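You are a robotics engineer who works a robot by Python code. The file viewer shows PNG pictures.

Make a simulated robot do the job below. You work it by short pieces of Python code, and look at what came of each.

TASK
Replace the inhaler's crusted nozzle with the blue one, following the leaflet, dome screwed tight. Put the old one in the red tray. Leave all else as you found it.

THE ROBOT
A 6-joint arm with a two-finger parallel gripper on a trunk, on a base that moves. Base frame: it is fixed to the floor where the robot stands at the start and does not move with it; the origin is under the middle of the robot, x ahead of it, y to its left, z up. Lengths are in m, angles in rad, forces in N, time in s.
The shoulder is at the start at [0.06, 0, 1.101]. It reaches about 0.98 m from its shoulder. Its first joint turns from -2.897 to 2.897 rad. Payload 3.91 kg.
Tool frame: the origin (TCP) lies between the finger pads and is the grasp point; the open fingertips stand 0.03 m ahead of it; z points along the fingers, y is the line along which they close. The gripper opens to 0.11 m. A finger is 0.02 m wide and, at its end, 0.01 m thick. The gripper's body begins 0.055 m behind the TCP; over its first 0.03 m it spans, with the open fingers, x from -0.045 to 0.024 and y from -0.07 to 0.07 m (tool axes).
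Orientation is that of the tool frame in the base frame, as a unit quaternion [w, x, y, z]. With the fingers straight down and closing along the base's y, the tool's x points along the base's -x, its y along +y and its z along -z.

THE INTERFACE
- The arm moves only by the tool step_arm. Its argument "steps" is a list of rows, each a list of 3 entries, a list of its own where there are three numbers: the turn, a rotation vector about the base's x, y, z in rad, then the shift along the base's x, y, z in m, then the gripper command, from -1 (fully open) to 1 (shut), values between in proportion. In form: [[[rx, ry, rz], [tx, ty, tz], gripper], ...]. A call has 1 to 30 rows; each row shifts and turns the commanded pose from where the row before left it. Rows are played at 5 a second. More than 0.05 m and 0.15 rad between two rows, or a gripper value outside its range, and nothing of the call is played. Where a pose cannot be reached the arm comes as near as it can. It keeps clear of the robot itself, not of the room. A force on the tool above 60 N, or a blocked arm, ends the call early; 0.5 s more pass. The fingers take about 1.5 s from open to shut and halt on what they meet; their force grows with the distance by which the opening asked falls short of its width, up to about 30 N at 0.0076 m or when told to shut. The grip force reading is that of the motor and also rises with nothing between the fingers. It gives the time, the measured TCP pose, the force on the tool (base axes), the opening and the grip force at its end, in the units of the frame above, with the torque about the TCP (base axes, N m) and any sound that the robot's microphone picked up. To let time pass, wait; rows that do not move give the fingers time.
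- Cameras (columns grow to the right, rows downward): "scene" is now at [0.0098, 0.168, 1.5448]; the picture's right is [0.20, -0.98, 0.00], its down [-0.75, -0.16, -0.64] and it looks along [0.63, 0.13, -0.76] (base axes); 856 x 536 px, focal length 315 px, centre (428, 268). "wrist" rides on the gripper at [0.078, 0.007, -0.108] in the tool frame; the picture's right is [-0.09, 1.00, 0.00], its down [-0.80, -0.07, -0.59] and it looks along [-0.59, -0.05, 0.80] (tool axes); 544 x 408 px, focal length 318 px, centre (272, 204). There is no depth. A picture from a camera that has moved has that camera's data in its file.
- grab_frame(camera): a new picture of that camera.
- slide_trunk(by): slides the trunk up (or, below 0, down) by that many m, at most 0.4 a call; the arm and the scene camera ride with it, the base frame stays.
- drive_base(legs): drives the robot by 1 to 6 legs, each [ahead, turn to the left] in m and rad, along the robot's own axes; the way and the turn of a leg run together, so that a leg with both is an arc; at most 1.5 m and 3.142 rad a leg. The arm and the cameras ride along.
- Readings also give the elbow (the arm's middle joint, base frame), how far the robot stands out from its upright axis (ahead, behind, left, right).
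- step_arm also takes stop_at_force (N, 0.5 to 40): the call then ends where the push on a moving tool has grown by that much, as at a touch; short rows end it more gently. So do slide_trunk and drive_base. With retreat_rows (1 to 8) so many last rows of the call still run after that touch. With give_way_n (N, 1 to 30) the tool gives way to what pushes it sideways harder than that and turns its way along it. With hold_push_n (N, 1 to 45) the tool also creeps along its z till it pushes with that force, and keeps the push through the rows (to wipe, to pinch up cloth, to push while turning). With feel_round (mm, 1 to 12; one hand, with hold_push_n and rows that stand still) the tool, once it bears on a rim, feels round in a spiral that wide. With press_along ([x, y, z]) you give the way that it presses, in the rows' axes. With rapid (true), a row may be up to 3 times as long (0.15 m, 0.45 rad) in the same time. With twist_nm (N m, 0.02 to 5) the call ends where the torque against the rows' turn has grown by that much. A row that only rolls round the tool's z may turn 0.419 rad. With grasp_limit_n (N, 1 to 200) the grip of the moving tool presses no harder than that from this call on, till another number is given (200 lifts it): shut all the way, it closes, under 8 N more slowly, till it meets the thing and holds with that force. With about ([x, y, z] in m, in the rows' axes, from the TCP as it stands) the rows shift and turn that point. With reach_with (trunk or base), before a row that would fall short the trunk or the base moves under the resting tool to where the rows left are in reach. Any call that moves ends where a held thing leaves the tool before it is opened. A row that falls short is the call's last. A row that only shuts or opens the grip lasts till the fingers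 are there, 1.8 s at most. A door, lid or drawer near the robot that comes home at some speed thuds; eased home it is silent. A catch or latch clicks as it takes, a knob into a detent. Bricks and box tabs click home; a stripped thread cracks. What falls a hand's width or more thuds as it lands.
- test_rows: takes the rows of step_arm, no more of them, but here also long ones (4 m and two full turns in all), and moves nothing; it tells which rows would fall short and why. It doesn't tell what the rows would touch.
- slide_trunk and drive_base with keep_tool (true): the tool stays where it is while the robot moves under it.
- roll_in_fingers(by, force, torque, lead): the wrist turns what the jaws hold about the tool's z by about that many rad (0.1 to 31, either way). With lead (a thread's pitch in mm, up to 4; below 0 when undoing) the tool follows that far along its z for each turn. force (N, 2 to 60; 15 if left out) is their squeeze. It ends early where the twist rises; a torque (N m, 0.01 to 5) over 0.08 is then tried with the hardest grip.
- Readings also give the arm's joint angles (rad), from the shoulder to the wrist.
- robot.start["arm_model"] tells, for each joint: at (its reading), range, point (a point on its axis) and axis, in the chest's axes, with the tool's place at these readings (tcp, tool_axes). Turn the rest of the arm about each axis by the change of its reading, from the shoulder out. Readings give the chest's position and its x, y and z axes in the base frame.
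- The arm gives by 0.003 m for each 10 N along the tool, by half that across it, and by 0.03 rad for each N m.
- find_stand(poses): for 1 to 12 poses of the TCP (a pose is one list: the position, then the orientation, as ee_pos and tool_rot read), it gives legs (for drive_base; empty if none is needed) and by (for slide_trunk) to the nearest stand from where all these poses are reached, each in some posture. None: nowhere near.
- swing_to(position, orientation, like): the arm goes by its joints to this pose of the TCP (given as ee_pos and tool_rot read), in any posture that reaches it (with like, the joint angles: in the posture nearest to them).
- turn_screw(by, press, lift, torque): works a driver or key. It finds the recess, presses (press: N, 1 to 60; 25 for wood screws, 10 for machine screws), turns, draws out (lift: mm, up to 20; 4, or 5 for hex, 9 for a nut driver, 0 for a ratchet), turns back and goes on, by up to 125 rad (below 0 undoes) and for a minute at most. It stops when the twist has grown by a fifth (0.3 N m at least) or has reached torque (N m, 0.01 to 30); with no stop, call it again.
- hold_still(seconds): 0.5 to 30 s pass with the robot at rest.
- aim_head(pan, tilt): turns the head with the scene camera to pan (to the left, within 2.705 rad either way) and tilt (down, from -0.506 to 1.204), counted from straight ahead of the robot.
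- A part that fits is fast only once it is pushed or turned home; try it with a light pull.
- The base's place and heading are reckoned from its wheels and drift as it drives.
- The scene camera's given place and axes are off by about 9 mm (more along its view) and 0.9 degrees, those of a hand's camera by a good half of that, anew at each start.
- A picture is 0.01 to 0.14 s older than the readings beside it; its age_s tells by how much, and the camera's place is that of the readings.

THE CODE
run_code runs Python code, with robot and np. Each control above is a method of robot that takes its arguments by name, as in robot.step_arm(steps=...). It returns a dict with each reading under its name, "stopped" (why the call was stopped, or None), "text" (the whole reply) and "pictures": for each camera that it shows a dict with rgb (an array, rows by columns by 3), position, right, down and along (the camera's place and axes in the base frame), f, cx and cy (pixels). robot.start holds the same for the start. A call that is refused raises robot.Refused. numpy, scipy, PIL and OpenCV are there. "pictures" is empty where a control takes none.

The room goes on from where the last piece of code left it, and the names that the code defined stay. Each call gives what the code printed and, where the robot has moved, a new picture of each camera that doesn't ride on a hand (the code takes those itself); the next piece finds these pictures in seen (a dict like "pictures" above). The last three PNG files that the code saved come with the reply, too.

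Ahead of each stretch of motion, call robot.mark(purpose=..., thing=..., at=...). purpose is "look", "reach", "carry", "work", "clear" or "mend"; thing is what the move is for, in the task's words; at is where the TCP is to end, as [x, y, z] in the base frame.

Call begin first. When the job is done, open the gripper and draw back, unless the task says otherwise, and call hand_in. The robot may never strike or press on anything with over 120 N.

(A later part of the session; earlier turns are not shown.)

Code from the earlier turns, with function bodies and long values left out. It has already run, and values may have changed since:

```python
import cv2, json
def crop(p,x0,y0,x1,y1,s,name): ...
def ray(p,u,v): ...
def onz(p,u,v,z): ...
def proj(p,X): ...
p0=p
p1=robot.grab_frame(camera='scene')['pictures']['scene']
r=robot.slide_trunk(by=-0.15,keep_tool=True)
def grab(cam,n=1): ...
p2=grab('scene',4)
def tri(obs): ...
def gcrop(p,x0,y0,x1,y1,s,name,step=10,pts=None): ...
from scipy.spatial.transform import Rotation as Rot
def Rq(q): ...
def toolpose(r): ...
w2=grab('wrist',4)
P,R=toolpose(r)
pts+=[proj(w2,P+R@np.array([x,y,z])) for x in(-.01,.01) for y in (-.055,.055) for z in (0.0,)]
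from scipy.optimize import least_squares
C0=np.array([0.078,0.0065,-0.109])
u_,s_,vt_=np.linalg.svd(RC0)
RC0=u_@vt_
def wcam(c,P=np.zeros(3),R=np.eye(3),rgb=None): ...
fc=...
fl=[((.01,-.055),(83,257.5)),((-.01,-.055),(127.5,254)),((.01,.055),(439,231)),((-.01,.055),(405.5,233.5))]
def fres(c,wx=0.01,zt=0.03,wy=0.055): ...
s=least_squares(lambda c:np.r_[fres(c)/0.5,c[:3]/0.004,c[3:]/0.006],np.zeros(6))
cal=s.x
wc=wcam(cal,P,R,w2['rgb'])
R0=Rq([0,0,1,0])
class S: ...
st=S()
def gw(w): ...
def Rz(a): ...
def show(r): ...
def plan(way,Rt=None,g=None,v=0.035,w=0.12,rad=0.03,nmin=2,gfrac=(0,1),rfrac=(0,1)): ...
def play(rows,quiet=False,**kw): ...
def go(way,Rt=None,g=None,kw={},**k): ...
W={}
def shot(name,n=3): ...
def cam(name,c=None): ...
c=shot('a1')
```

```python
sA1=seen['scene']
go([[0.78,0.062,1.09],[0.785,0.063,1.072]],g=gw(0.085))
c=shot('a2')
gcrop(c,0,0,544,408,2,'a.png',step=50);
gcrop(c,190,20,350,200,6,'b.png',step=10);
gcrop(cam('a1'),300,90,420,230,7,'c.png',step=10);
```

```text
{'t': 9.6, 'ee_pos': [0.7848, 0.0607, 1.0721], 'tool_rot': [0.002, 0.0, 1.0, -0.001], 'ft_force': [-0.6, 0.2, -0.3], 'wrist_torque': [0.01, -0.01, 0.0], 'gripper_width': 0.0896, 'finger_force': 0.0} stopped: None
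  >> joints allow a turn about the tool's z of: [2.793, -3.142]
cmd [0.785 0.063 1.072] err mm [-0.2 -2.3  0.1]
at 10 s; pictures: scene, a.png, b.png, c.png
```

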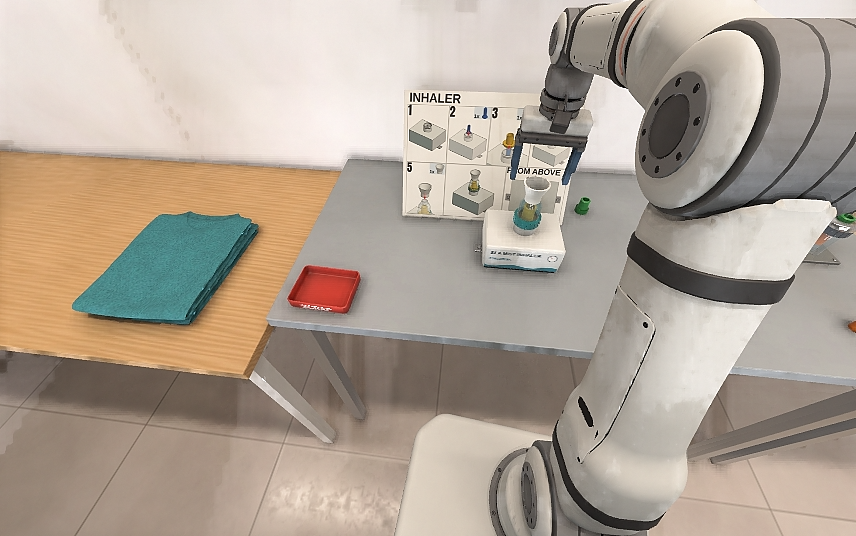

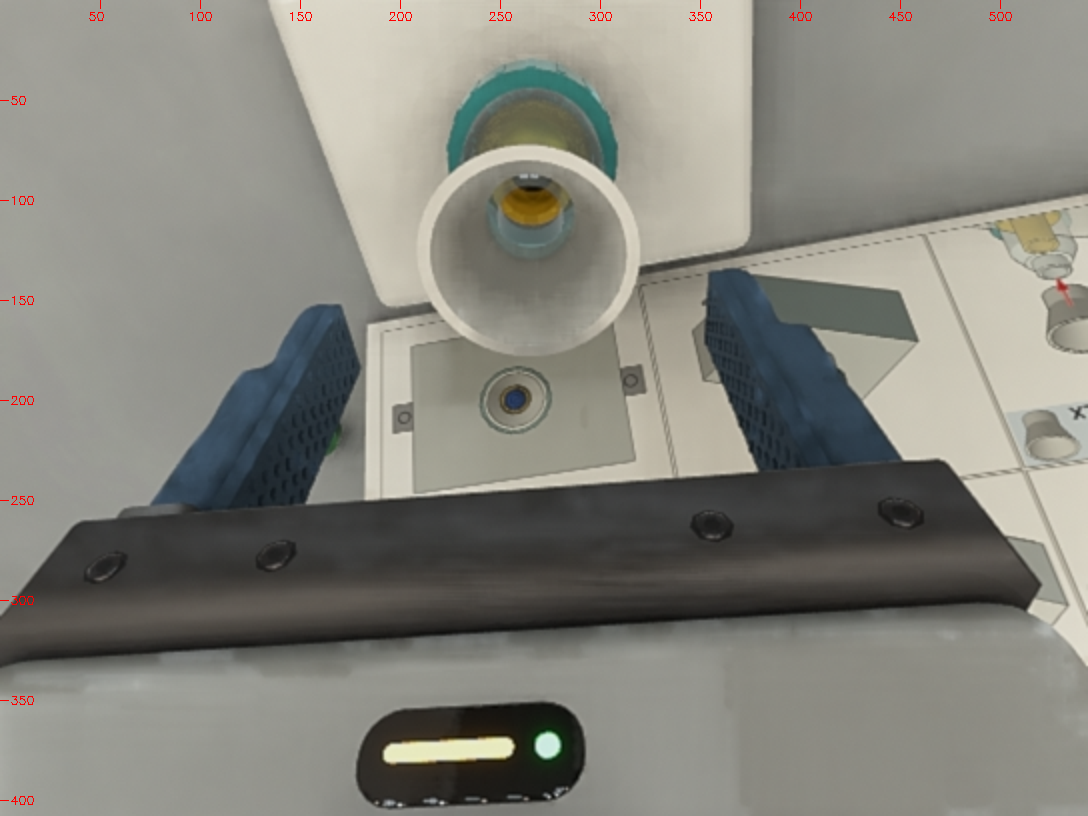

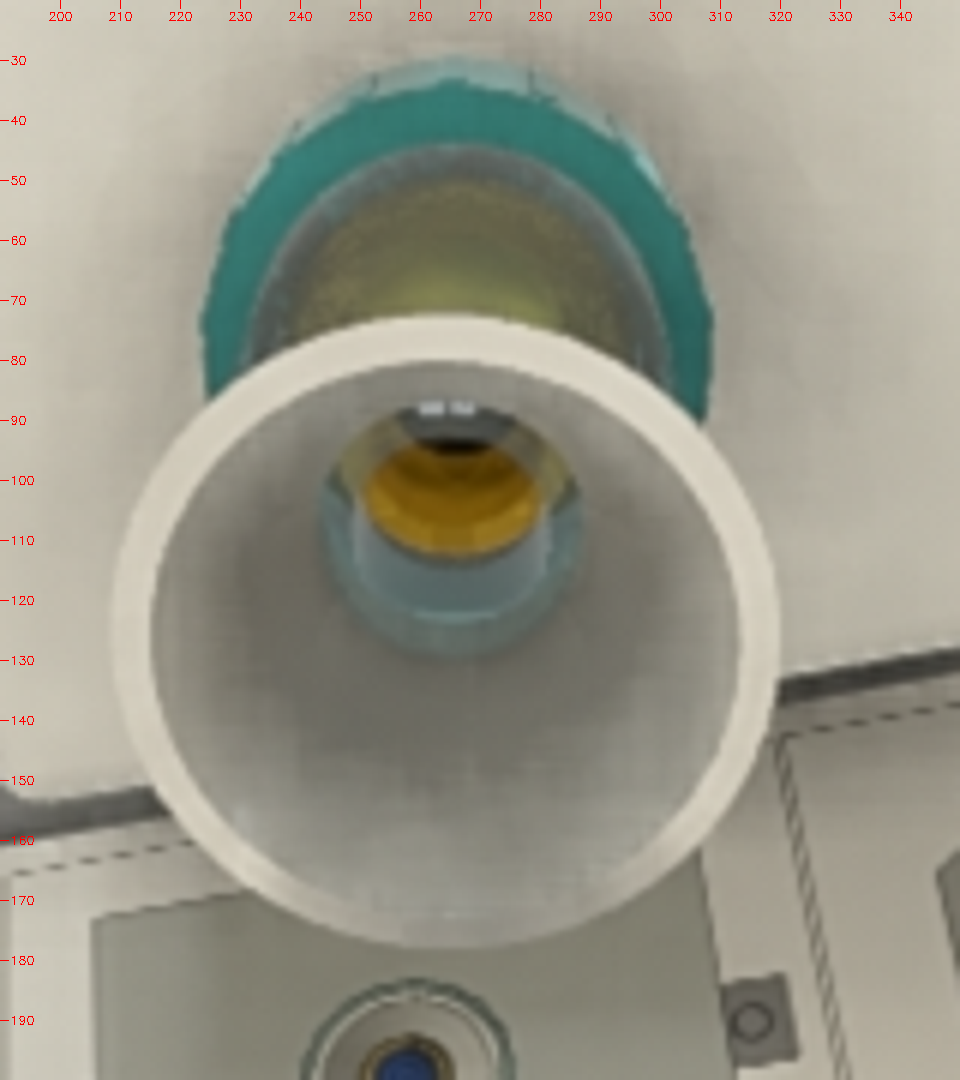

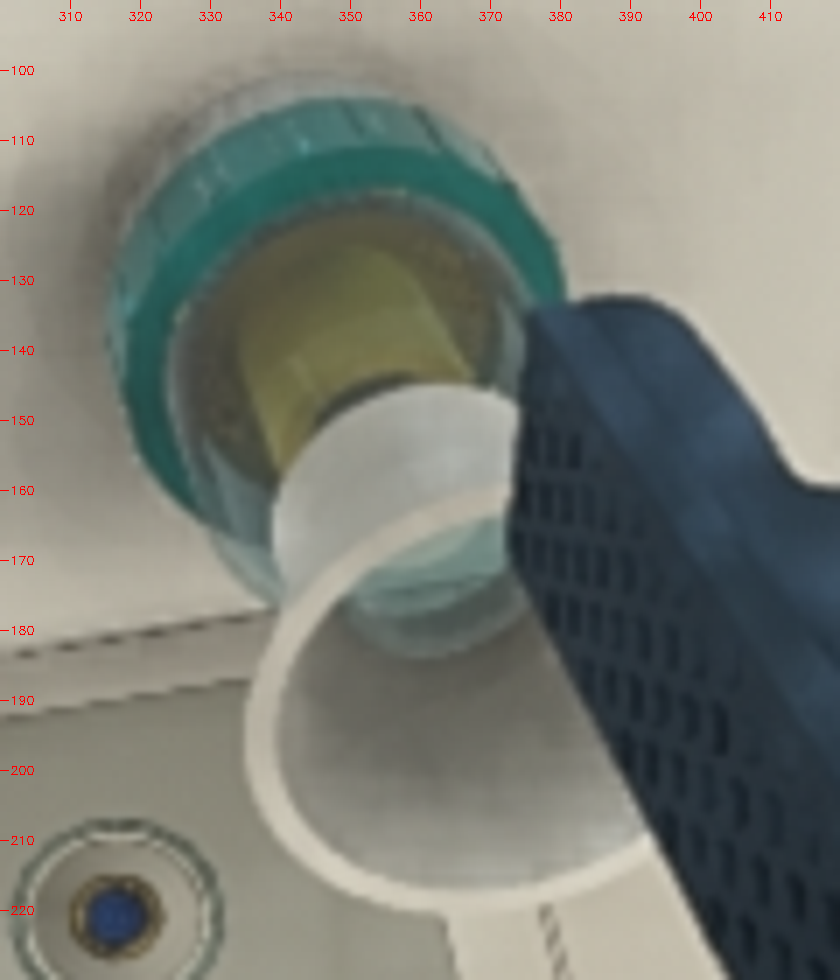

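```python
from scipy.ndimage import map_coordinates, gaussian_filter
def projN(p,X):
    d=np.asarray(X)-p['position']; z=d@p['along']
    return np.stack([p['cx']+p['f']*(d@p['right'])/z,p['cy']+p['f']*(d@p['down'])/z],-1)
def circ(x,y,z,r,n=72,a0=0,a1=2*np.pi):
    t=np.linspace(a0,a1,n,endpoint=False); return np.stack([x+r*np.cos(t),y+r*np.sin(t),np.full(n,z)],1)
def cres(p,uv,x,y,z,r):
    e=[]
    for u,v in uv:
        X=onz(p,u,v,z); d=np.linalg.norm(X-p['position'])
        e.append((np.hypot(X[0]-x,X[1]-y)-r)/d*p['f'])
    return e
def cv_(pts,x0,y0,s): return [(x0+a/s,y0+b/s) for a,b in pts]
obs={'rimo':{'a2':cv_([(450,313),(109,635),(781,630),(455,949),(205,402),(690,412),(200,852),(700,845)],190,20,6),'a1':cv_([(244,745),(470,913),(500,487),(302,590),(640,852),(320,868)],300,90,7)},
 'rimi':{'a2':cv_([(450,360),(150,635),(740,630),(455,913)],190,20,6),'a1':cv_([(277,745),(470,888),(500,515),(350,571),(630,826)],300,90,7)},
 'ringtop':{'a2':cv_([(455,82),(200,325),(713,322),(275,160),(640,160),(208,395),(706,415)],190,20,6),'a1':cv_([(370,147),(124,370),(565,295),(200,215),(515,205),(160,485)],300,90,7)},
}
def fitall(q):
    x,y,z1,r1,r2,z2,r3=q;e=[]
    for n in('a1','a2'):
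        c=cam(n)
        e+=cres(c,obs['rimo'][n],x,y,z1,r1)+cres(c,obs['rimi'][n],x,y,z1,r2)+cres(c,obs['ringtop'][n],x,y,z2,r3)
    return e
s=least_squares(fitall,[.785,.063,1.02,.027,.024,.945,.03]);print(s.x.round(4),np.round(s.fun,1))
for k in obs:
    s=least_squares(lambda q:sum([cres(cam(n),obs[k][n],*q) for n in obs[k]],[]),[.785,.063,1.0,.027]);print(k,s.x.round(4),np.round(s.fun,1))
for n in W: print(n,W[n]['P'],W[n]['Pc'].round(4),(W[n]['raw']['position']-W[n]['R']@C0).round(4))
print(robot.hold_still.__doc__)
```

```text
[0.7675 0.0632 1.0442 0.0258 0.0226 0.9657 0.0281] [-1.   0.2 -0.4 -0.2 -0.6 -1.4 -1.  -0.  -0.   1.5 -1.1  0.2 -0.6  0.3
  0.1 -0.2 -0.6 -0.4  0.2 -0.3  0.6  0.2 -0.   1.4  0.6 -0.1  0.5 -0.
  0.  -0.2  0.2  0.3 -0.2  0.3 -0.3  0.4]
rimo [0.7673 0.0632 1.0448 0.0257] [-0.2  0.  -0.2  0.4  0.2  0.2  1.1  0.6 -0.8 -0.1 -0.   0.1 -1.  -1.5]
rimi [0.7676 0.0631 1.0436 0.0226] [-0.2  0.4  0.2  0.3 -1.3  0.3 -0.4  0.9 -0.6]
ringtop [0.7674 0.0634 0.9658 0.028 ] [-0.3  0.5  0.1 -0.1  0.  -0.   0.1  0.2 -0.3  0.1  0.3 -0.4 -0.3]
w2 [ 0.519  -0.2099  1.1151] [ 0.5188 -0.21    1.1149] [ 0.5192 -0.2109  1.1157]
a1 [ 0.7142 -0.0058  1.1152] [ 0.715 -0.005  1.115] [ 0.7162 -0.0044  1.1152]
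a2 [0.7848 0.0607 1.0721] [0.785 0.063 1.072] [0.7856 0.0628 1.0723]
None
at 10 s; pictures: none, as the robot has not moved
```

```python
am=robot.start['arm_model']
def fk(j):
    T=np.eye(4)
    for i in range(7):
        ax=np.array(am['axis'][i]);
        if np.linalg.norm(ax)<.5: continue
        ax=ax/np.linalg.norm(ax); pt=np.array(am['point'][i]); Ri=Rot.from_rotvec(ax*(j[i]-am['at'][i])).as_matrix()
        Ti=np.eye(4);Ti[:3,:3]=Ri;Ti[:3,3]=pt-Ri@pt;T=T@Ti
    return T[:3,:3]@np.array(am['tcp'])+T[:3,3], T[:3,:3]@np.array(am['tool_axes']).T
print(st.r['joint angles'],st.r['chest position'],st.r['trunk travel left (down, up)'],st.r['robot x, y, heading'])
Pf,Rf=fk(st.r['joint angles']);print(Pf+[0.2156,0.0008,0.9505],Rf.round(4))
Pf,Rf=fk([0.717, -0.216, 0.0, 1.967, 0.0, 1.391, -0.717]);print(Pf+[0.2156,0.0008,0.9505],Rf.round(4))
gcrop(cam('a1'),20,45,90,105,12,'a.png',step=10);
gcrop(cam('a1'),240,175,370,255,8,'b.png',step=10);
gcrop(cam('a2'),175,150,345,255,6,'c.png',step=10);
```

```text
[-0.12, 0.271, 0.0, 1.532, -0.003, 1.335, 0.122] [0.2158, 0.0012, 0.951] [-0.376, 0.234] [0.2146, 0.0002, -0.0]
[0.78494794 0.06163586 1.07267453] [[-1.      0.0013  0.004 ]
 [ 0.0013  1.     -0.0025]
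 [-0.004  -0.0024 -1.    ]]
[ 0.5181793  -0.21066835  1.11538696] [[-1.e+00  0.e+00 -3.e-04]
 [-0.e+00  1.e+00  3.e-04]
 [ 3.e-04  3.e-04 -1.e+00]]
at 10 s; pictures: a.png, b.png, c.png
```

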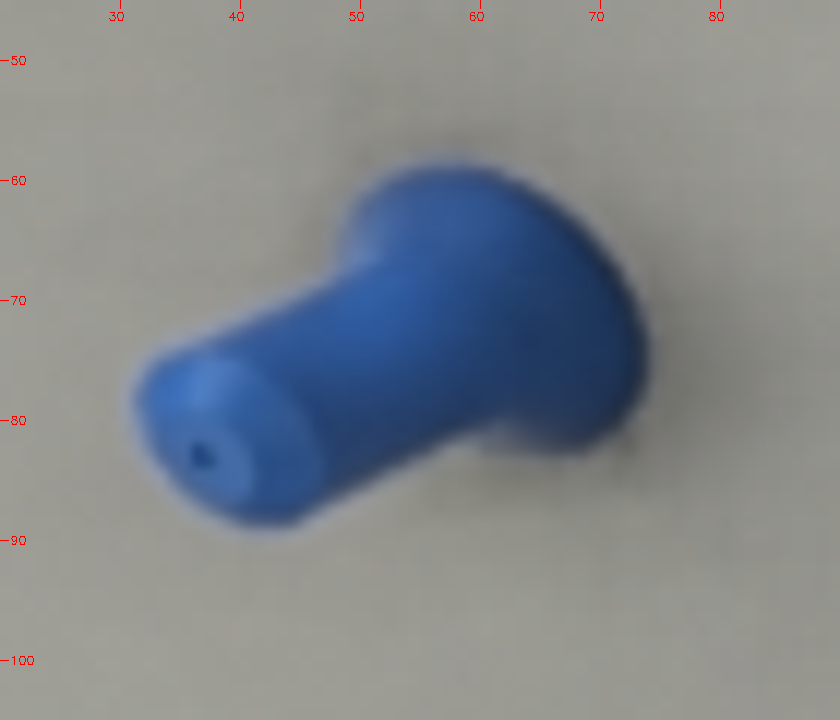

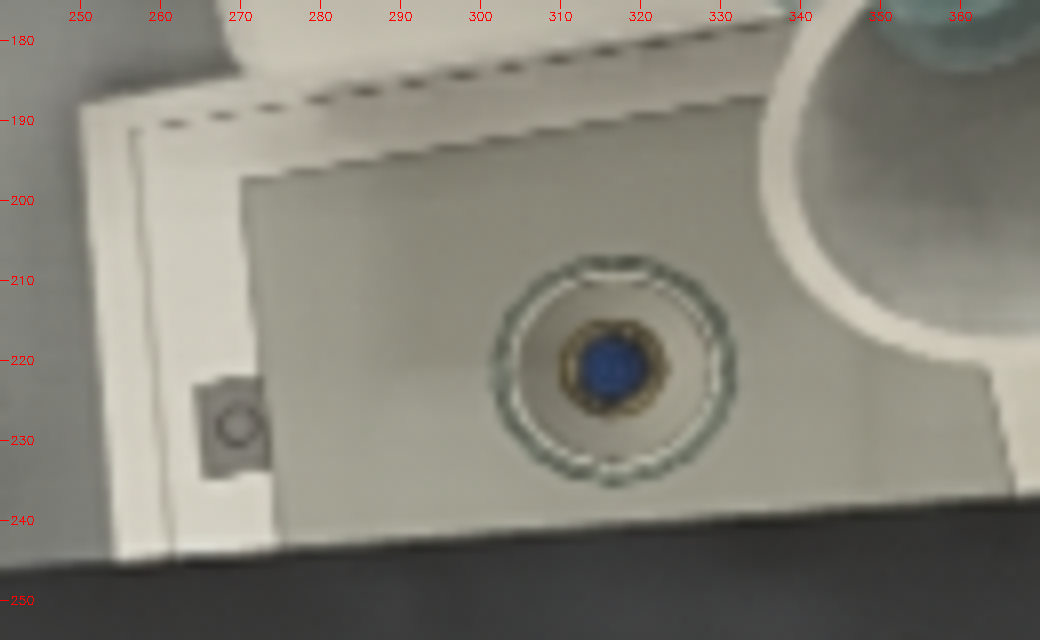

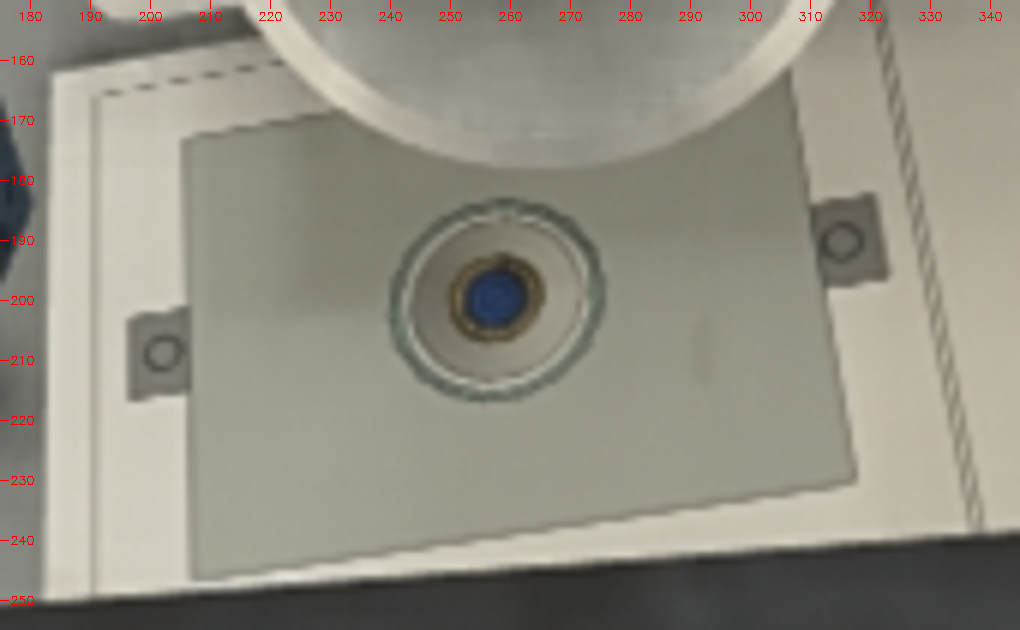

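```python
CH=np.array([0.2157,0.0009,0.9505])
def settle():
    st.r=robot.hold_still(seconds=0.5); return st.r
def shot(name,n=3):
    q=grab('wrist',n); P,R=toolpose(st.r)
    Pf,Rf=fk(st.r['joint angles']); Pf=Pf+CH+[0,0,(-st.r['trunk travel left (down, up)'][0]-0.376)]
    W[name]=dict(rgb=q['rgb'],P=Pf,R=Rf,Pm=P,Rm=R,Pc=st.P.copy(),Rc=st.R.copy(),raw={k:v for k,v in q.items() if k!='rgb'},gwid=st.r['gripper_width'],j=st.r['joint angles'])
    print(name,'fk',Pf.round(4),'meas',P,'cmd',st.P.round(4),'camraw',(q['position']-Rf@C0).round(4),'tilt',Rot.from_matrix(Rf@st.R.T).as_rotvec().round(4))
    return cam(name)
show(settle()); print(st.r['joint angles'])
c=shot('a3')
gcrop(c,175,20,345,255,4,'c.png',step=10);
a=cv2.cvtColor(W['a2']['rgb'],cv2.COLOR_RGB2GRAY).astype(np.float32);b=cv2.cvtColor(W['a3']['rgb'],cv2.COLOR_RGB2GRAY).astype(np.float32)
print(cv2.phaseCorrelate(a[20:230,200:330],b[20:230,200:330]),cv2.phaseCorrelate(a[140:240,100:190],b[140:240,100:190]))
```

```text
{'t': 10.1, 'ee_pos': [0.7846, 0.0606, 1.072], 'tool_rot': [0.002, 0.0, 1.0, -0.002], 'ft_force': [-0.1, 0.2, 0.4], 'wrist_torque': [0.02, 0.04, -0.01], 'gripper_width': 0.0847, 'finger_force': 0.0} stopped: None
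  >> mean force: [0.41, -0.13, -0.07]
[-0.12, 0.272, 0.0, 1.532, -0.003, 1.335, 0.122]
a3 fk [0.7852 0.0618 1.0722] meas [0.7846 0.0606 1.072 ] cmd [0.785 0.063 1.072] camraw [0.7854 0.0626 1.0721] tilt [-0.0026 -0.003  -0.0013]
((0.5729519151347375, 0.2985031602132011), 1.0072338472505002) ((-0.09970507142019613, 0.28600832259838427), 0.5130711114671496)
at 10 s; pictures: scene, c.png
```

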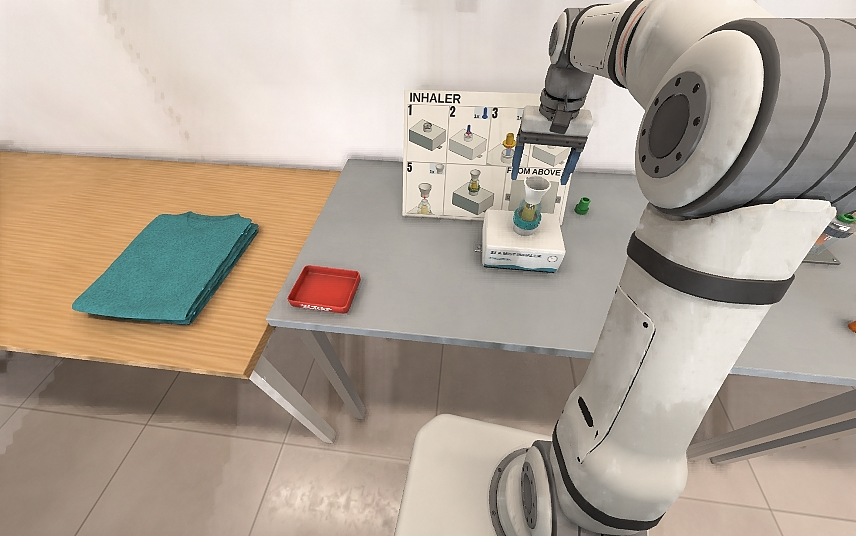

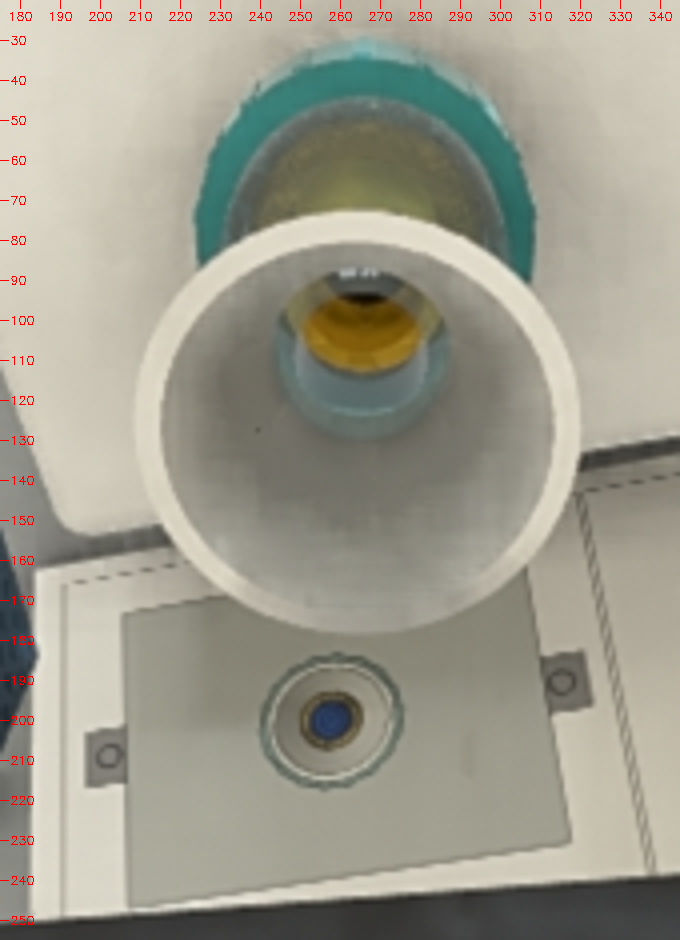

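```python
W['a2']['P'],W['a2']['R']=fk([-0.12, 0.271, 0.0, 1.532, -0.003, 1.335, 0.122]);W['a2']['P']=W['a2']['P']+CH
W['w2']['P']=np.array([0.5186,-0.2103,1.1152]);W['a1']['P']=np.array([0.7150,-0.0051,1.1152])
pobs={'ntop':{'w2':(261.6,218.6),'a1':(36.9,83.0)},
 'dot':{'a1':(240+613/8,175+369/8),'a2':(175+497/6,150+298/6)},
 'tab':{'a1':(240+238/8,175+426/8),'a2':(175+163/6,150+353/6)},
 'cor':{'a1':(240+80/8,175+105/8),'a2':(175+52/6,150+73/6)},
 'cor2':{'a1':(240+240/8,175+178/8),'a2':(175+182/6,150+141/6)}}
obs['nfoot']={'w2':cv_([(380,190),(279,280),(490,280),(305,215),(455,212)],230,175,12),'a1':cv_([(450,163),(648,360),(560,455),(345,235),(590,245),(625,425)],20,45,12)}
def BA(q,full=False):
    c=q[:6];x,y,z1,r1,r2,z2,r3=q[6:13];nx,ny,nz,nr,nt=q[13:18]
    e=list(fres(c)/0.6)+list(c[:3]/0.004)+list(c[3:]/0.006)
    names=['w2','a1','a2'];dp=q[18:36].reshape(3,6);cams={}
    for n,d in zip(names,dp):
        cams[n]=wcam(c,W[n]['P']+d[:3],Rot.from_rotvec(d[3:]).as_matrix()@W[n]['R']);e+=list(d[:3]/0.0005)+list(d[3:]/0.0007)
    f=[]
    for n in('a1','a2'):
        f+=cres(cams[n],obs['rimo'][n],x,y,z1,r1)+cres(cams[n],obs['rimi'][n],x,y,z1,r2)+cres(cams[n],obs['ringtop'][n],x,y,z2,r3)
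    for n in ('w2','a1'):
        f+=cres(cams[n],obs['nfoot'][n],nx,ny,nz,nr); f+=list(proj(cams[n],(nx,ny,nt))-pobs['ntop'][n])
    for k in('dot','tab','cor','cor2'):
        X,rs=tri([(cams[n],*pobs[k][n]) for n in pobs[k]])
        for n in pobs[k]: f+=list(proj(cams[n],X)-pobs[k][n])
        if full: print(k,X.round(4))
    if full: print(np.round(f,1))
    return np.r_[e,np.array(f)/0.5]
s=least_squares(BA,np.r_[cal,.7675,.063,1.044,.026,.023,.965,.028,.71,-.23,.85,.012,.89,np.zeros(18)],x_scale=0.001)
BA(s.x,True);sd=np.sqrt(np.diag(np.linalg.inv(s.jac.T@s.jac)))
print(s.x[:18].round(4));print(sd[:18].round(4));print(s.x[18:].round(4)); print(fres(s.x[:6]).round(1))
```

```text
dot [0.8999 0.0407 0.9158]
tab [ 0.9068 -0.0198  0.9149]
cor [ 0.8783 -0.0444  0.8607]
cor2 [ 0.885  -0.0175  0.8777]
[-0.6  0.7 -0.7 -0.2 -0.4 -0.8 -0.6  0.5 -0.4  1.4 -0.9  0.  -0.2  0.1
  0.2 -0.5 -0.1 -0.1 -0.1 -0.2  0.2  0.2  0.2  0.9  0.4  0.1  0.2  0.1
 -0.5 -0.1  0.2  0.3 -0.2  0.3 -0.3  0.3 -0.  -0.1 -0.2  0.2 -0.  -0.2
 -0.1  0.   0.2 -0.   0.1 -0.3  0.1 -0.   0.1  0.1 -0.2 -0.1  0.3  0.1
 -0.2 -0.1  0.3  0.1 -0.2 -0.1  0.2 -0.1  0.3  0.1 -0.3]
[-6.000e-04  4.200e-03 -1.700e-03 -5.900e-03 -4.200e-03  5.400e-03
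  7.671e-01  6.400e-02  1.046e+00  2.560e-02  2.230e-02  9.683e-01
  2.780e-02  7.091e-01 -2.365e-01  8.484e-01  1.300e-02  8.952e-01]
[0.0003 0.0003 0.0005 0.0016 0.0026 0.0021 0.0009 0.0004 0.0014 0.0002
 0.0002 0.002  0.0003 0.0011 0.0008 0.0014 0.0003 0.0013]
[ 0.     -0.      0.      0.     -0.     -0.      0.      0.0003  0.0005
  0.0002  0.0001  0.     -0.0001 -0.0003 -0.0005 -0.0003 -0.0001  0.    ]
[-0.6 -1.   0.6  0.3  0.2 -0.8 -0.1  1.1 -0.6  1.2  0.2 -0.7]
at 10 s; pictures: none, as the robot has not moved
```

```python
cal=s.x[:6].copy(); AX=np.array([0.7671,0.0640]); ZT=0.849
robot.mark(purpose='reach',thing='mouthpiece',at=[0.767,0.064,1.048])
rows=plan([[0.768,0.0642,1.066],[0.7671,0.0642,1.048]],g=gw(0.07),v=0.012,rad=0.008)
rows+= [[[0,0,0],[0,0,0],gw(0.07)]]
play(rows)
c=shot('a4')
pts=np.vstack([projN(c,circ(*AX,1.046,0.0256)),projN(c,circ(*AX,0.9683,0.0278))])
gcrop(c,160,40,380,260,4.5,'a.png',pts=pts);
```

```text
{'t': 11.6, 'ee_pos': [0.7658, 0.0638, 1.0481], 'tool_rot': [0.002, 0.0, 1.0, -0.002], 'ft_force': [-0.7, -0.8, 0.6], 'wrist_torque': [-0.03, 0.03, -0.01], 'gripper_width': 0.0707, 'finger_force': 0.0} stopped: None
  >> joints allow a turn about the tool's z of: [2.793, -3.142]
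cmd [0.7671 0.0642 1.048 ] err mm [-1.3 -0.4  0.1]
a4 fk [0.7661 0.0639 1.0478] meas [0.7658 0.0638 1.0481] cmd [0.7671 0.0642 1.048 ] camraw [0.7679 0.0642 1.0485] tilt [-0.0025 -0.003  -0.0011]
at 12 s; pictures: scene, a.png
```

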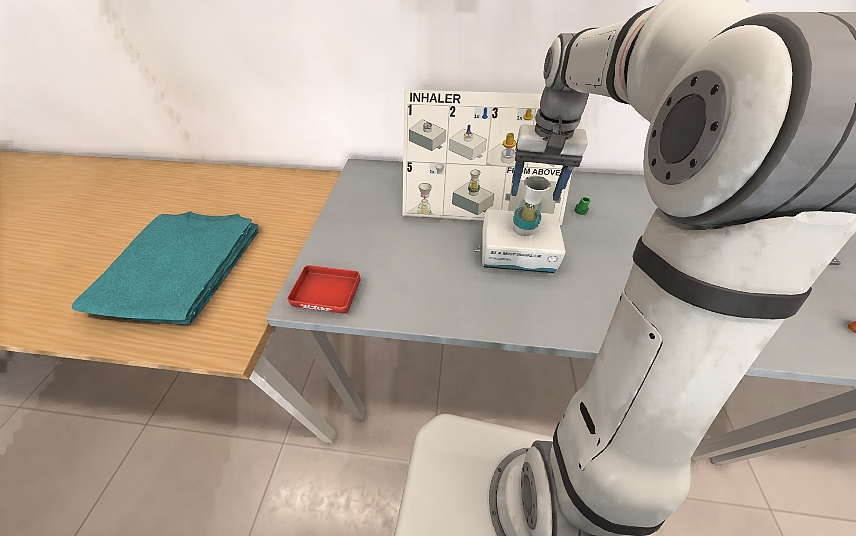

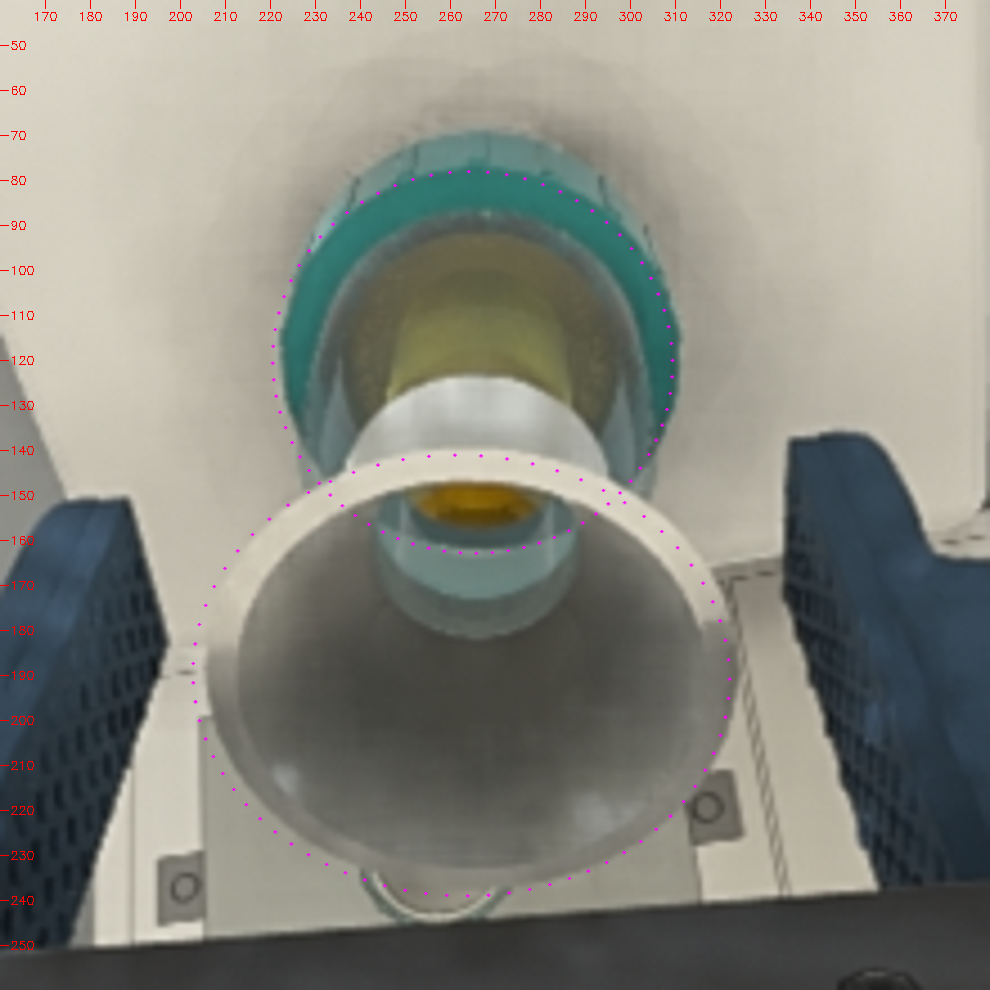

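```python
def edgefit(c,x,y,z,r,a0=0,a1=360,half=3.5,sign=0,thr=4,n=90,ch=None):
    "edge points near a projected circle; sign>0: brighter outside"
    im=c['rgb'].astype(float)
    t=np.radians(np.linspace(a0,a1,n,endpoint=False))
    X=np.stack([x+r*np.cos(t),y+r*np.sin(t),np.full(n,z)],1);U=projN(c,X)
    X2=np.stack([x+r*np.cos(t+.01),y+r*np.sin(t+.01),np.full(n,z)],1);T=projN(c,X2)-U;T/=np.linalg.norm(T,axis=1)[:,None]
    N=np.stack([T[:,1],-T[:,0]],1);N*=np.sign(((U-proj(c,(x,y,z)))*N).sum(1))[:,None]
    out=[];ss=np.arange(-half,half+.01,.25)
    for u,nn,tt in zip(U,N,T):
        pr=0
        for k in(-1,0,1):
            q=u+ss[:,None]*nn+k*tt-0.5
            pr=pr+np.stack([map_coordinates(im[...,i],[q[:,1],q[:,0]],order=3 if False else 1) for i in range(3)],1)/3
        pr=gaussian_filter(pr,(2,0),mode='nearest');gr=np.gradient(pr,axis=0)*4
        m=(gr@np.array(ch)) if ch is not None else (np.linalg.norm(gr,axis=1)/1.7 if sign==0 else sign*gr.mean(1))
        i=m.argmax()
        if m[i]>thr and 0<i<len(ss)-1:
            dd=0.5*(m[i-1]-m[i+1])/(m[i-1]-2*m[i]+m[i+1]-1e-9); out.append(tuple(u+nn*(ss[i]+.25*dd)))
    return out
def cam(name,c=None):
    d=W[name]; return wcam(cal if c is None else c,d['Pc'],d['R'],d['rgb'])
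E={}
for n in('a3','a4'):
    c=cam(n); E[n,'o']=edgefit(c,0.7671,0.0651,1.046,0.0256); E[n,'i']=edgefit(c,0.7671,0.0651,1.046,0.0223,a0=90,a1=270,sign=1);E[n,'r']=edgefit(c,0.7671,0.0651,0.9683,0.0278,a0=90,a1=270,ch=(1,0,0),half=2.5)
def ff(q):
    x,y,z1,r1,r2,z2,r3=q;e=[]
    for n in('a3','a4'):
        c=cam(n);e+=cres(c,E[n,'o'],x,y,z1,r1)+cres(c,E[n,'i'],x,y,z1,r2)+cres(c,E[n,'r'],x,y,z2,r3)
    c=cam('a1');e+=3*(cres(c,obs['rimo']['a1'],x,y,z1,r1)+cres(c,obs['rimi']['a1'],x,y,z1,r2)+cres(c,obs['ringtop']['a1'],x,y,z2,r3))
    return e
s=least_squares(ff,[.767,.065,1.046,.0256,.0223,.968,.028],loss='soft_l1',f_scale=.5,x_scale=.001);print(s.x.round(4),np.std(s.fun))
for n in('a3','a4'):
    s2=least_squares(lambda q:cres(cam(n),E[n,'o'],*q,0.026),[.767,.065,1.046],loss='soft_l1',f_scale=.5,x_scale=.001);print(n,s2.x.round(4),np.std(s2.fun))
gcrop(cam('a4'),160,40,380,260,4.5,'a.png',pts=E['a4','o']+E['a4','i']+E['a4','r']);
```

```text
[0.7671 0.0655 1.0466 0.0254 0.0223 0.9693 0.0275] 0.8755260406935157
a3 [0.7685 0.0654 1.0432] 0.1280821070446801
a4 [0.7691 0.0652 1.0438] 0.9902881979760301
at 12 s; pictures: a.png
```

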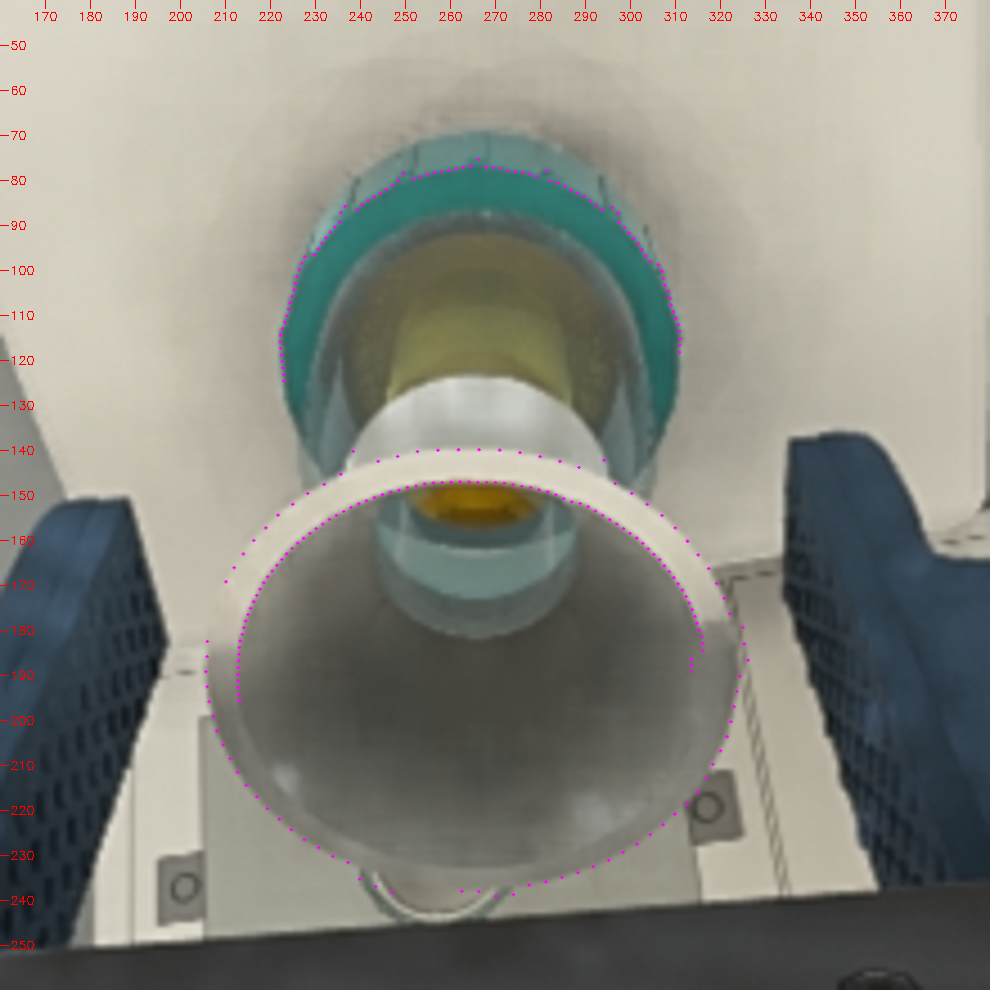

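```python
AX=np.array([0.7678,0.0653])
Z3=[0,0,0]
d=np.r_[AX,1.048]-st.P
r=play([[Z3,list(d),gw(0.06)],[Z3,Z3,1],[Z3,Z3,1],[Z3,Z3,1]],grasp_limit_n=20)
c=shot('a5')
gcrop(c,160,40,380,260,4.5,'a.png');
```

```text
{'t': 13.3, 'ee_pos': [0.7673, 0.0638, 1.0472], 'tool_rot': [0.002, 0.0, 1.0, -0.002], 'ft_force': [2.6, 0.7, -0.1], 'wrist_torque': [0.01, -0.05, -0.01], 'gripper_width': 0.0507, 'finger_force': 17.2} stopped: None
  >> mean force: [1.41, 1.19, -0.5]
  >> joints allow a turn about the tool's z of: [2.793, -3.142]
cmd [0.7678 0.0653 1.048 ] err mm [-0.5 -1.5 -0.8]
a5 fk [0.7668 0.065  1.047 ] meas [0.7673 0.0638 1.0472] cmd [0.7678 0.0653 1.048 ] camraw [0.7688 0.0656 1.0481] tilt [-0.0026 -0.002  -0.0011]
at 13 s; pictures: scene, a.png
```

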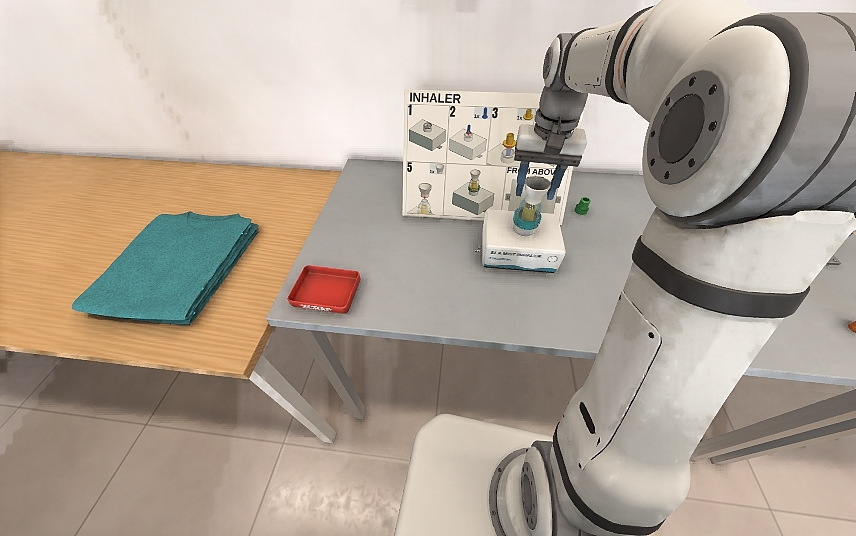

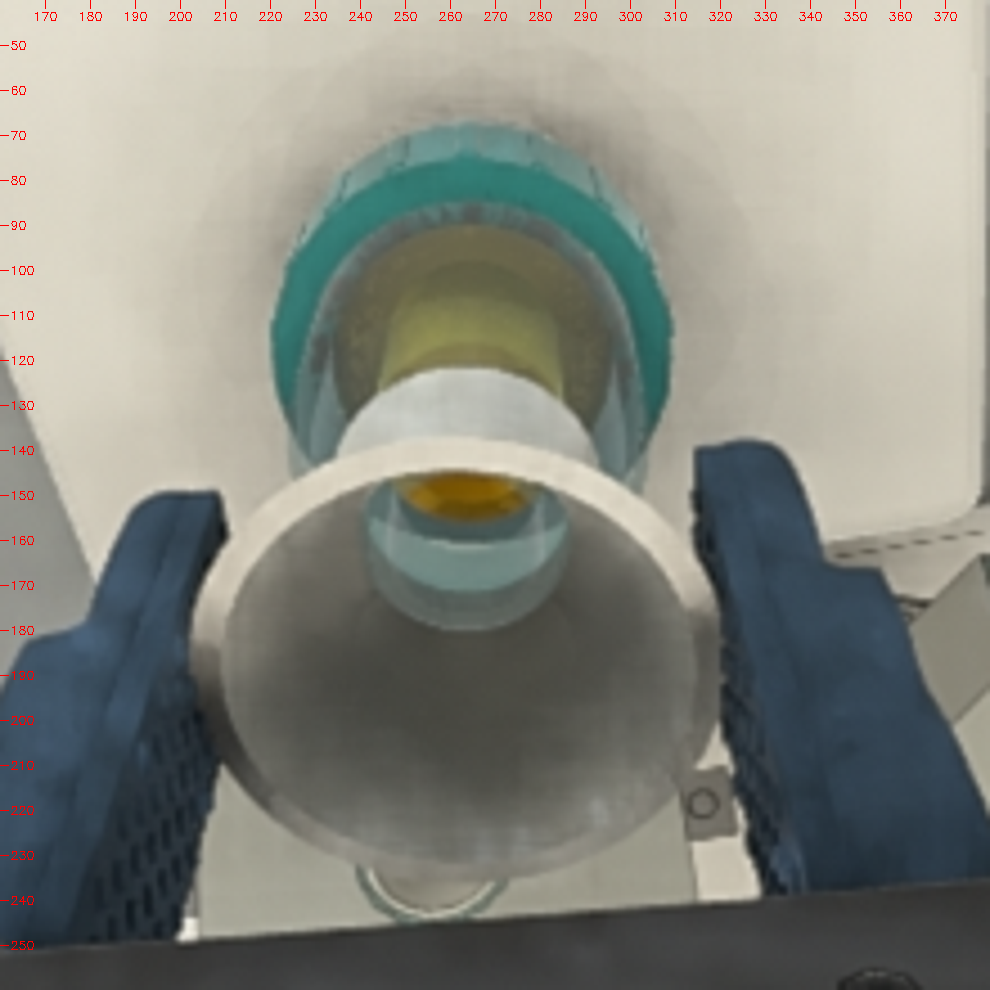

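```python
G={}; G['funnel_seat']=st.P.copy()
robot.mark(purpose='work',thing='mouthpiece',at=[0.768,0.065,1.083])
r=play([[Z3,[0,0,0.005],1]]*7,stop_at_force=25)
c=shot('a6')
gcrop(c,160,20,380,260,4,'a.png');
gcrop(grab('scene',3),490,140,580,250,9,'b.png');
```

```text
{'t': 15.3, 'ee_pos': [0.7674, 0.0647, 1.0823], 'tool_rot': [0.001, 0.0, 1.0, -0.002], 'ft_force': [-0.3, -1.0, -0.5], 'wrist_torque': [0.01, -0.03, -0.05], 'gripper_width': 0.0507, 'finger_force': 18.1} stopped: None
  >> joints allow a turn about the tool's z of: [2.793, -3.142]
  >> heard: pop
cmd [0.7678 0.0653 1.083 ] err mm [-0.4 -0.6 -0.7]
a6 fk [0.7675 0.0641 1.0829] meas [0.7674 0.0647 1.0823] cmd [0.7678 0.0653 1.083 ] camraw [0.7682 0.0649 1.0831] tilt [-0.0025 -0.003  -0.0033]
at 15 s; pictures: scene, a.png, b.png
```

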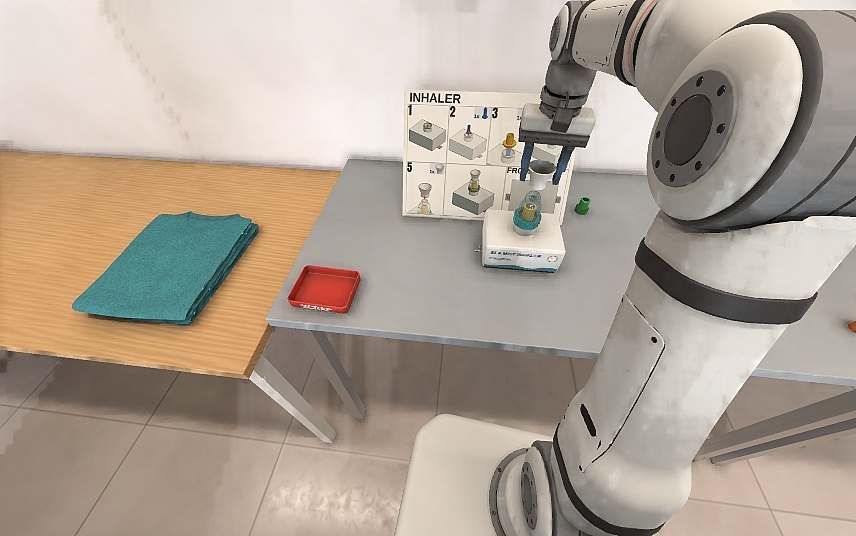

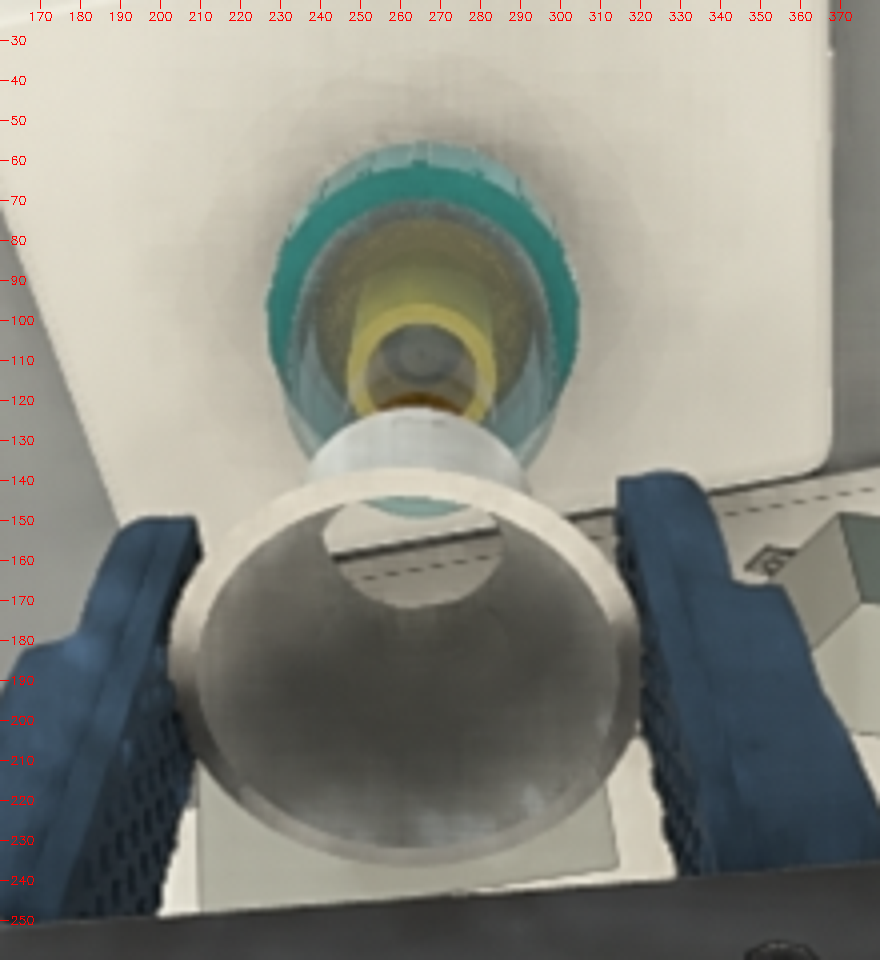

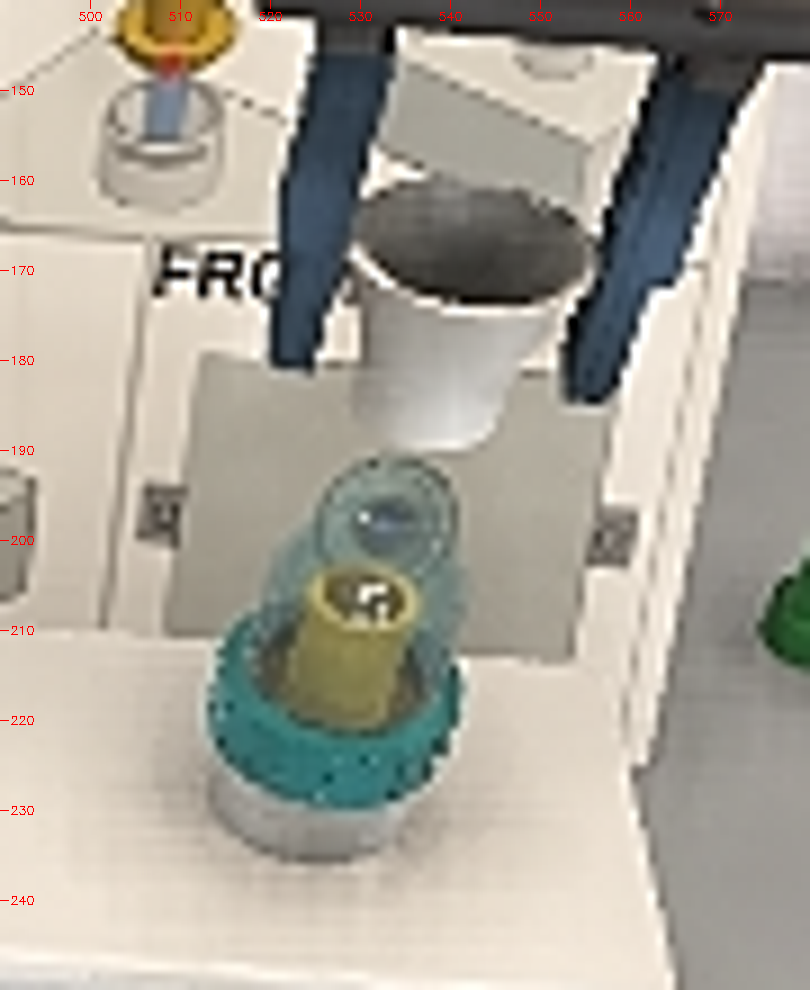

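```python
c=cam('a6')
uv=cv_([(418,407),(310,478),(523,475),(345,432),(490,430)],160,20,4)
s=least_squares(lambda q:cres(c,uv,st.P[0],st.P[1],q[0],q[1]),[1.04,.016]);print('funnel bottom',s.x,s.fun,st.P[2]-s.x[0])
uv=cv_([(412,607),(325,530),(502,535),(350,582),(478,582)],160,20,4)
s=least_squares(lambda q:cres(c,uv,st.P[0],st.P[1],q[0],q[1]),[1.04,.016]);print('funnel inner',s.x,s.fun,st.P[2]-s.x[0])
# scene camera refinement
known=[((0.7091,-0.2360,0.8484),(657.2,290.7)),((0.7091,-0.2360,0.8952),(669.3,277.8)),((0.7678,0.0653,1.045),(470+540/8,165+148/8)),((0.9005,0.0415,0.9158),(490+388/9,140+517/9)),((0.9075,-0.019,0.9149),(490+611/9,140+537/9)),((0.7678,0.0653,0.968),(470+462/8,165+402/8))]
def scam(p,q):
    Rr=Rot.from_rotvec(q[3:]).as_matrix(); d=dict(p); d['position']=p['position']+q[:3]
    for k in('right','down','along'): d[k]=Rr@p[k]
    return d
s=least_squares(lambda q:np.r_[np.concatenate([proj(scam(p2,q),X)-u for X,u in known])/.5,q[:3]/.009,q[3:]/.012],np.zeros(6));print(s.x.round(4),s.fun.round(1))
scal=s.x; sc=scam(p2,scal)
def scene(n=3):
    d=dict(sc); d['rgb']=grab('scene',n)['rgb']; return d
for nm,uv,z in [('edge',(268,320),ZT),('edge',(450,336),ZT),('edge',(600,350),ZT),('edge',(765,370),ZT),('boxFL',(483,266),ZT),('boxFR',(556,272.5),ZT),('trayTL',(305,265.5),ZT+.022),('trayTR',(361,271),ZT+.022),('trayBR',(347,307),ZT+.022),('trayBL',(288,301),ZT+.022),('leafL',(402,217),ZT),('green',(581,210),ZT)]:
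    print(nm,onz(sc,*uv,z).round(3))
```

```text
funnel bottom [1.03876599 0.01498285] [-0.08593563 -0.47200825  0.61510113 -0.75717555  0.69896073] 0.044234008836494976
funnel inner [1.04375344 0.01160729] [ 0.05949014  0.25907638 -0.1986074   0.1920744  -0.31185777] 0.03924655798227761
[-0.0098 -0.0009  0.0148  0.0105  0.0005 -0.0073] [-0.1  0.9  0.4  0.  -0.2  0.7 -0.5  0.8 -0.8 -1.   0.9 -1.5 -1.1 -0.1
  1.6  0.9  0.  -0.6]
edge [0.479 0.563 0.849]
edge [0.515 0.19  0.849]
edge [ 0.541 -0.094  0.849]
edge [ 0.557 -0.38   0.849]
boxFL [0.709 0.142 0.849]
boxFR [ 0.721 -0.024  0.849]
trayTL [0.616 0.538 0.871]
trayTR [0.624 0.408 0.871]
trayBR [0.528 0.404 0.871]
trayBL [0.519 0.53  0.871]
leafL [0.843 0.372 0.849]
green [ 0.962 -0.104  0.849]
at 15 s; pictures: none, as the robot has not moved
```

```python
FS=np.array([0.73,0.25])
robot.mark(purpose='carry',thing='mouthpiece',at=[0.73,0.25,0.893])
go([[0.755,0.13,1.085],[0.73,0.25,0.99],[0.73,0.25,0.905]],rad=0.06)
c=shot('f1')
r=play([[Z3,[0,0,-0.002],1]]*10,stop_at_force=2)
c=shot('f2')
gcrop(c,0,0,544,408,2,'a.png',step=50);
```

```text
{'t': 17.9, 'ee_pos': [0.7304, 0.2488, 0.905], 'tool_rot': [0.0, 0.001, 1.0, 0.001], 'ft_force': [0.2, -0.1, -0.4], 'wrist_torque': [0.01, -0.01, 0.02], 'gripper_width': 0.0507, 'finger_force': 17.3} stopped: None
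  >> joints allow a turn about the tool's z of: [2.443, -3.491]
cmd [0.73  0.25  0.905] err mm [ 0.4 -1.2  0. ]
f1 fk [0.7296 0.2489 0.9043] meas [0.7304 0.2488 0.905 ] cmd [0.73  0.25  0.905] camraw [0.7312 0.2496 0.9057] tilt [ 0.0024  0.0006 -0.0018]
{'t': 20.1, 'ee_pos': [0.7291, 0.2492, 0.8909], 'tool_rot': [0.0, 0.001, 1.0, 0.001], 'ft_force': [-1.6, 0.4, 1.7], 'wrist_torque': [0.0, -0.04, 0.03], 'gripper_width': 0.0507, 'finger_force': 18.2} stopped: stopped in row 9: the force on the tool changed by as much as was asked; the commanded pose now lies on the row's line, as far along as the tool got
  >> joints allow a turn about the tool's z of: [2.443, -3.491]
  >> stopped in row 9: the force on the tool changed by as much as was asked; the commanded pose now lies on the row's line, as far along as the tool got
cmd [0.7291 0.2492 0.8909] err mm [0. 0. 0.]
f2 fk [0.7294 0.2487 0.8919] meas [0.7291 0.2492 0.8909] cmd [0.7291 0.2492 0.8909] camraw [0.7309 0.2504 0.8925] tilt [ 0.0013 -0.0012  0.0001]
at 20 s; pictures: scene, a.png
```

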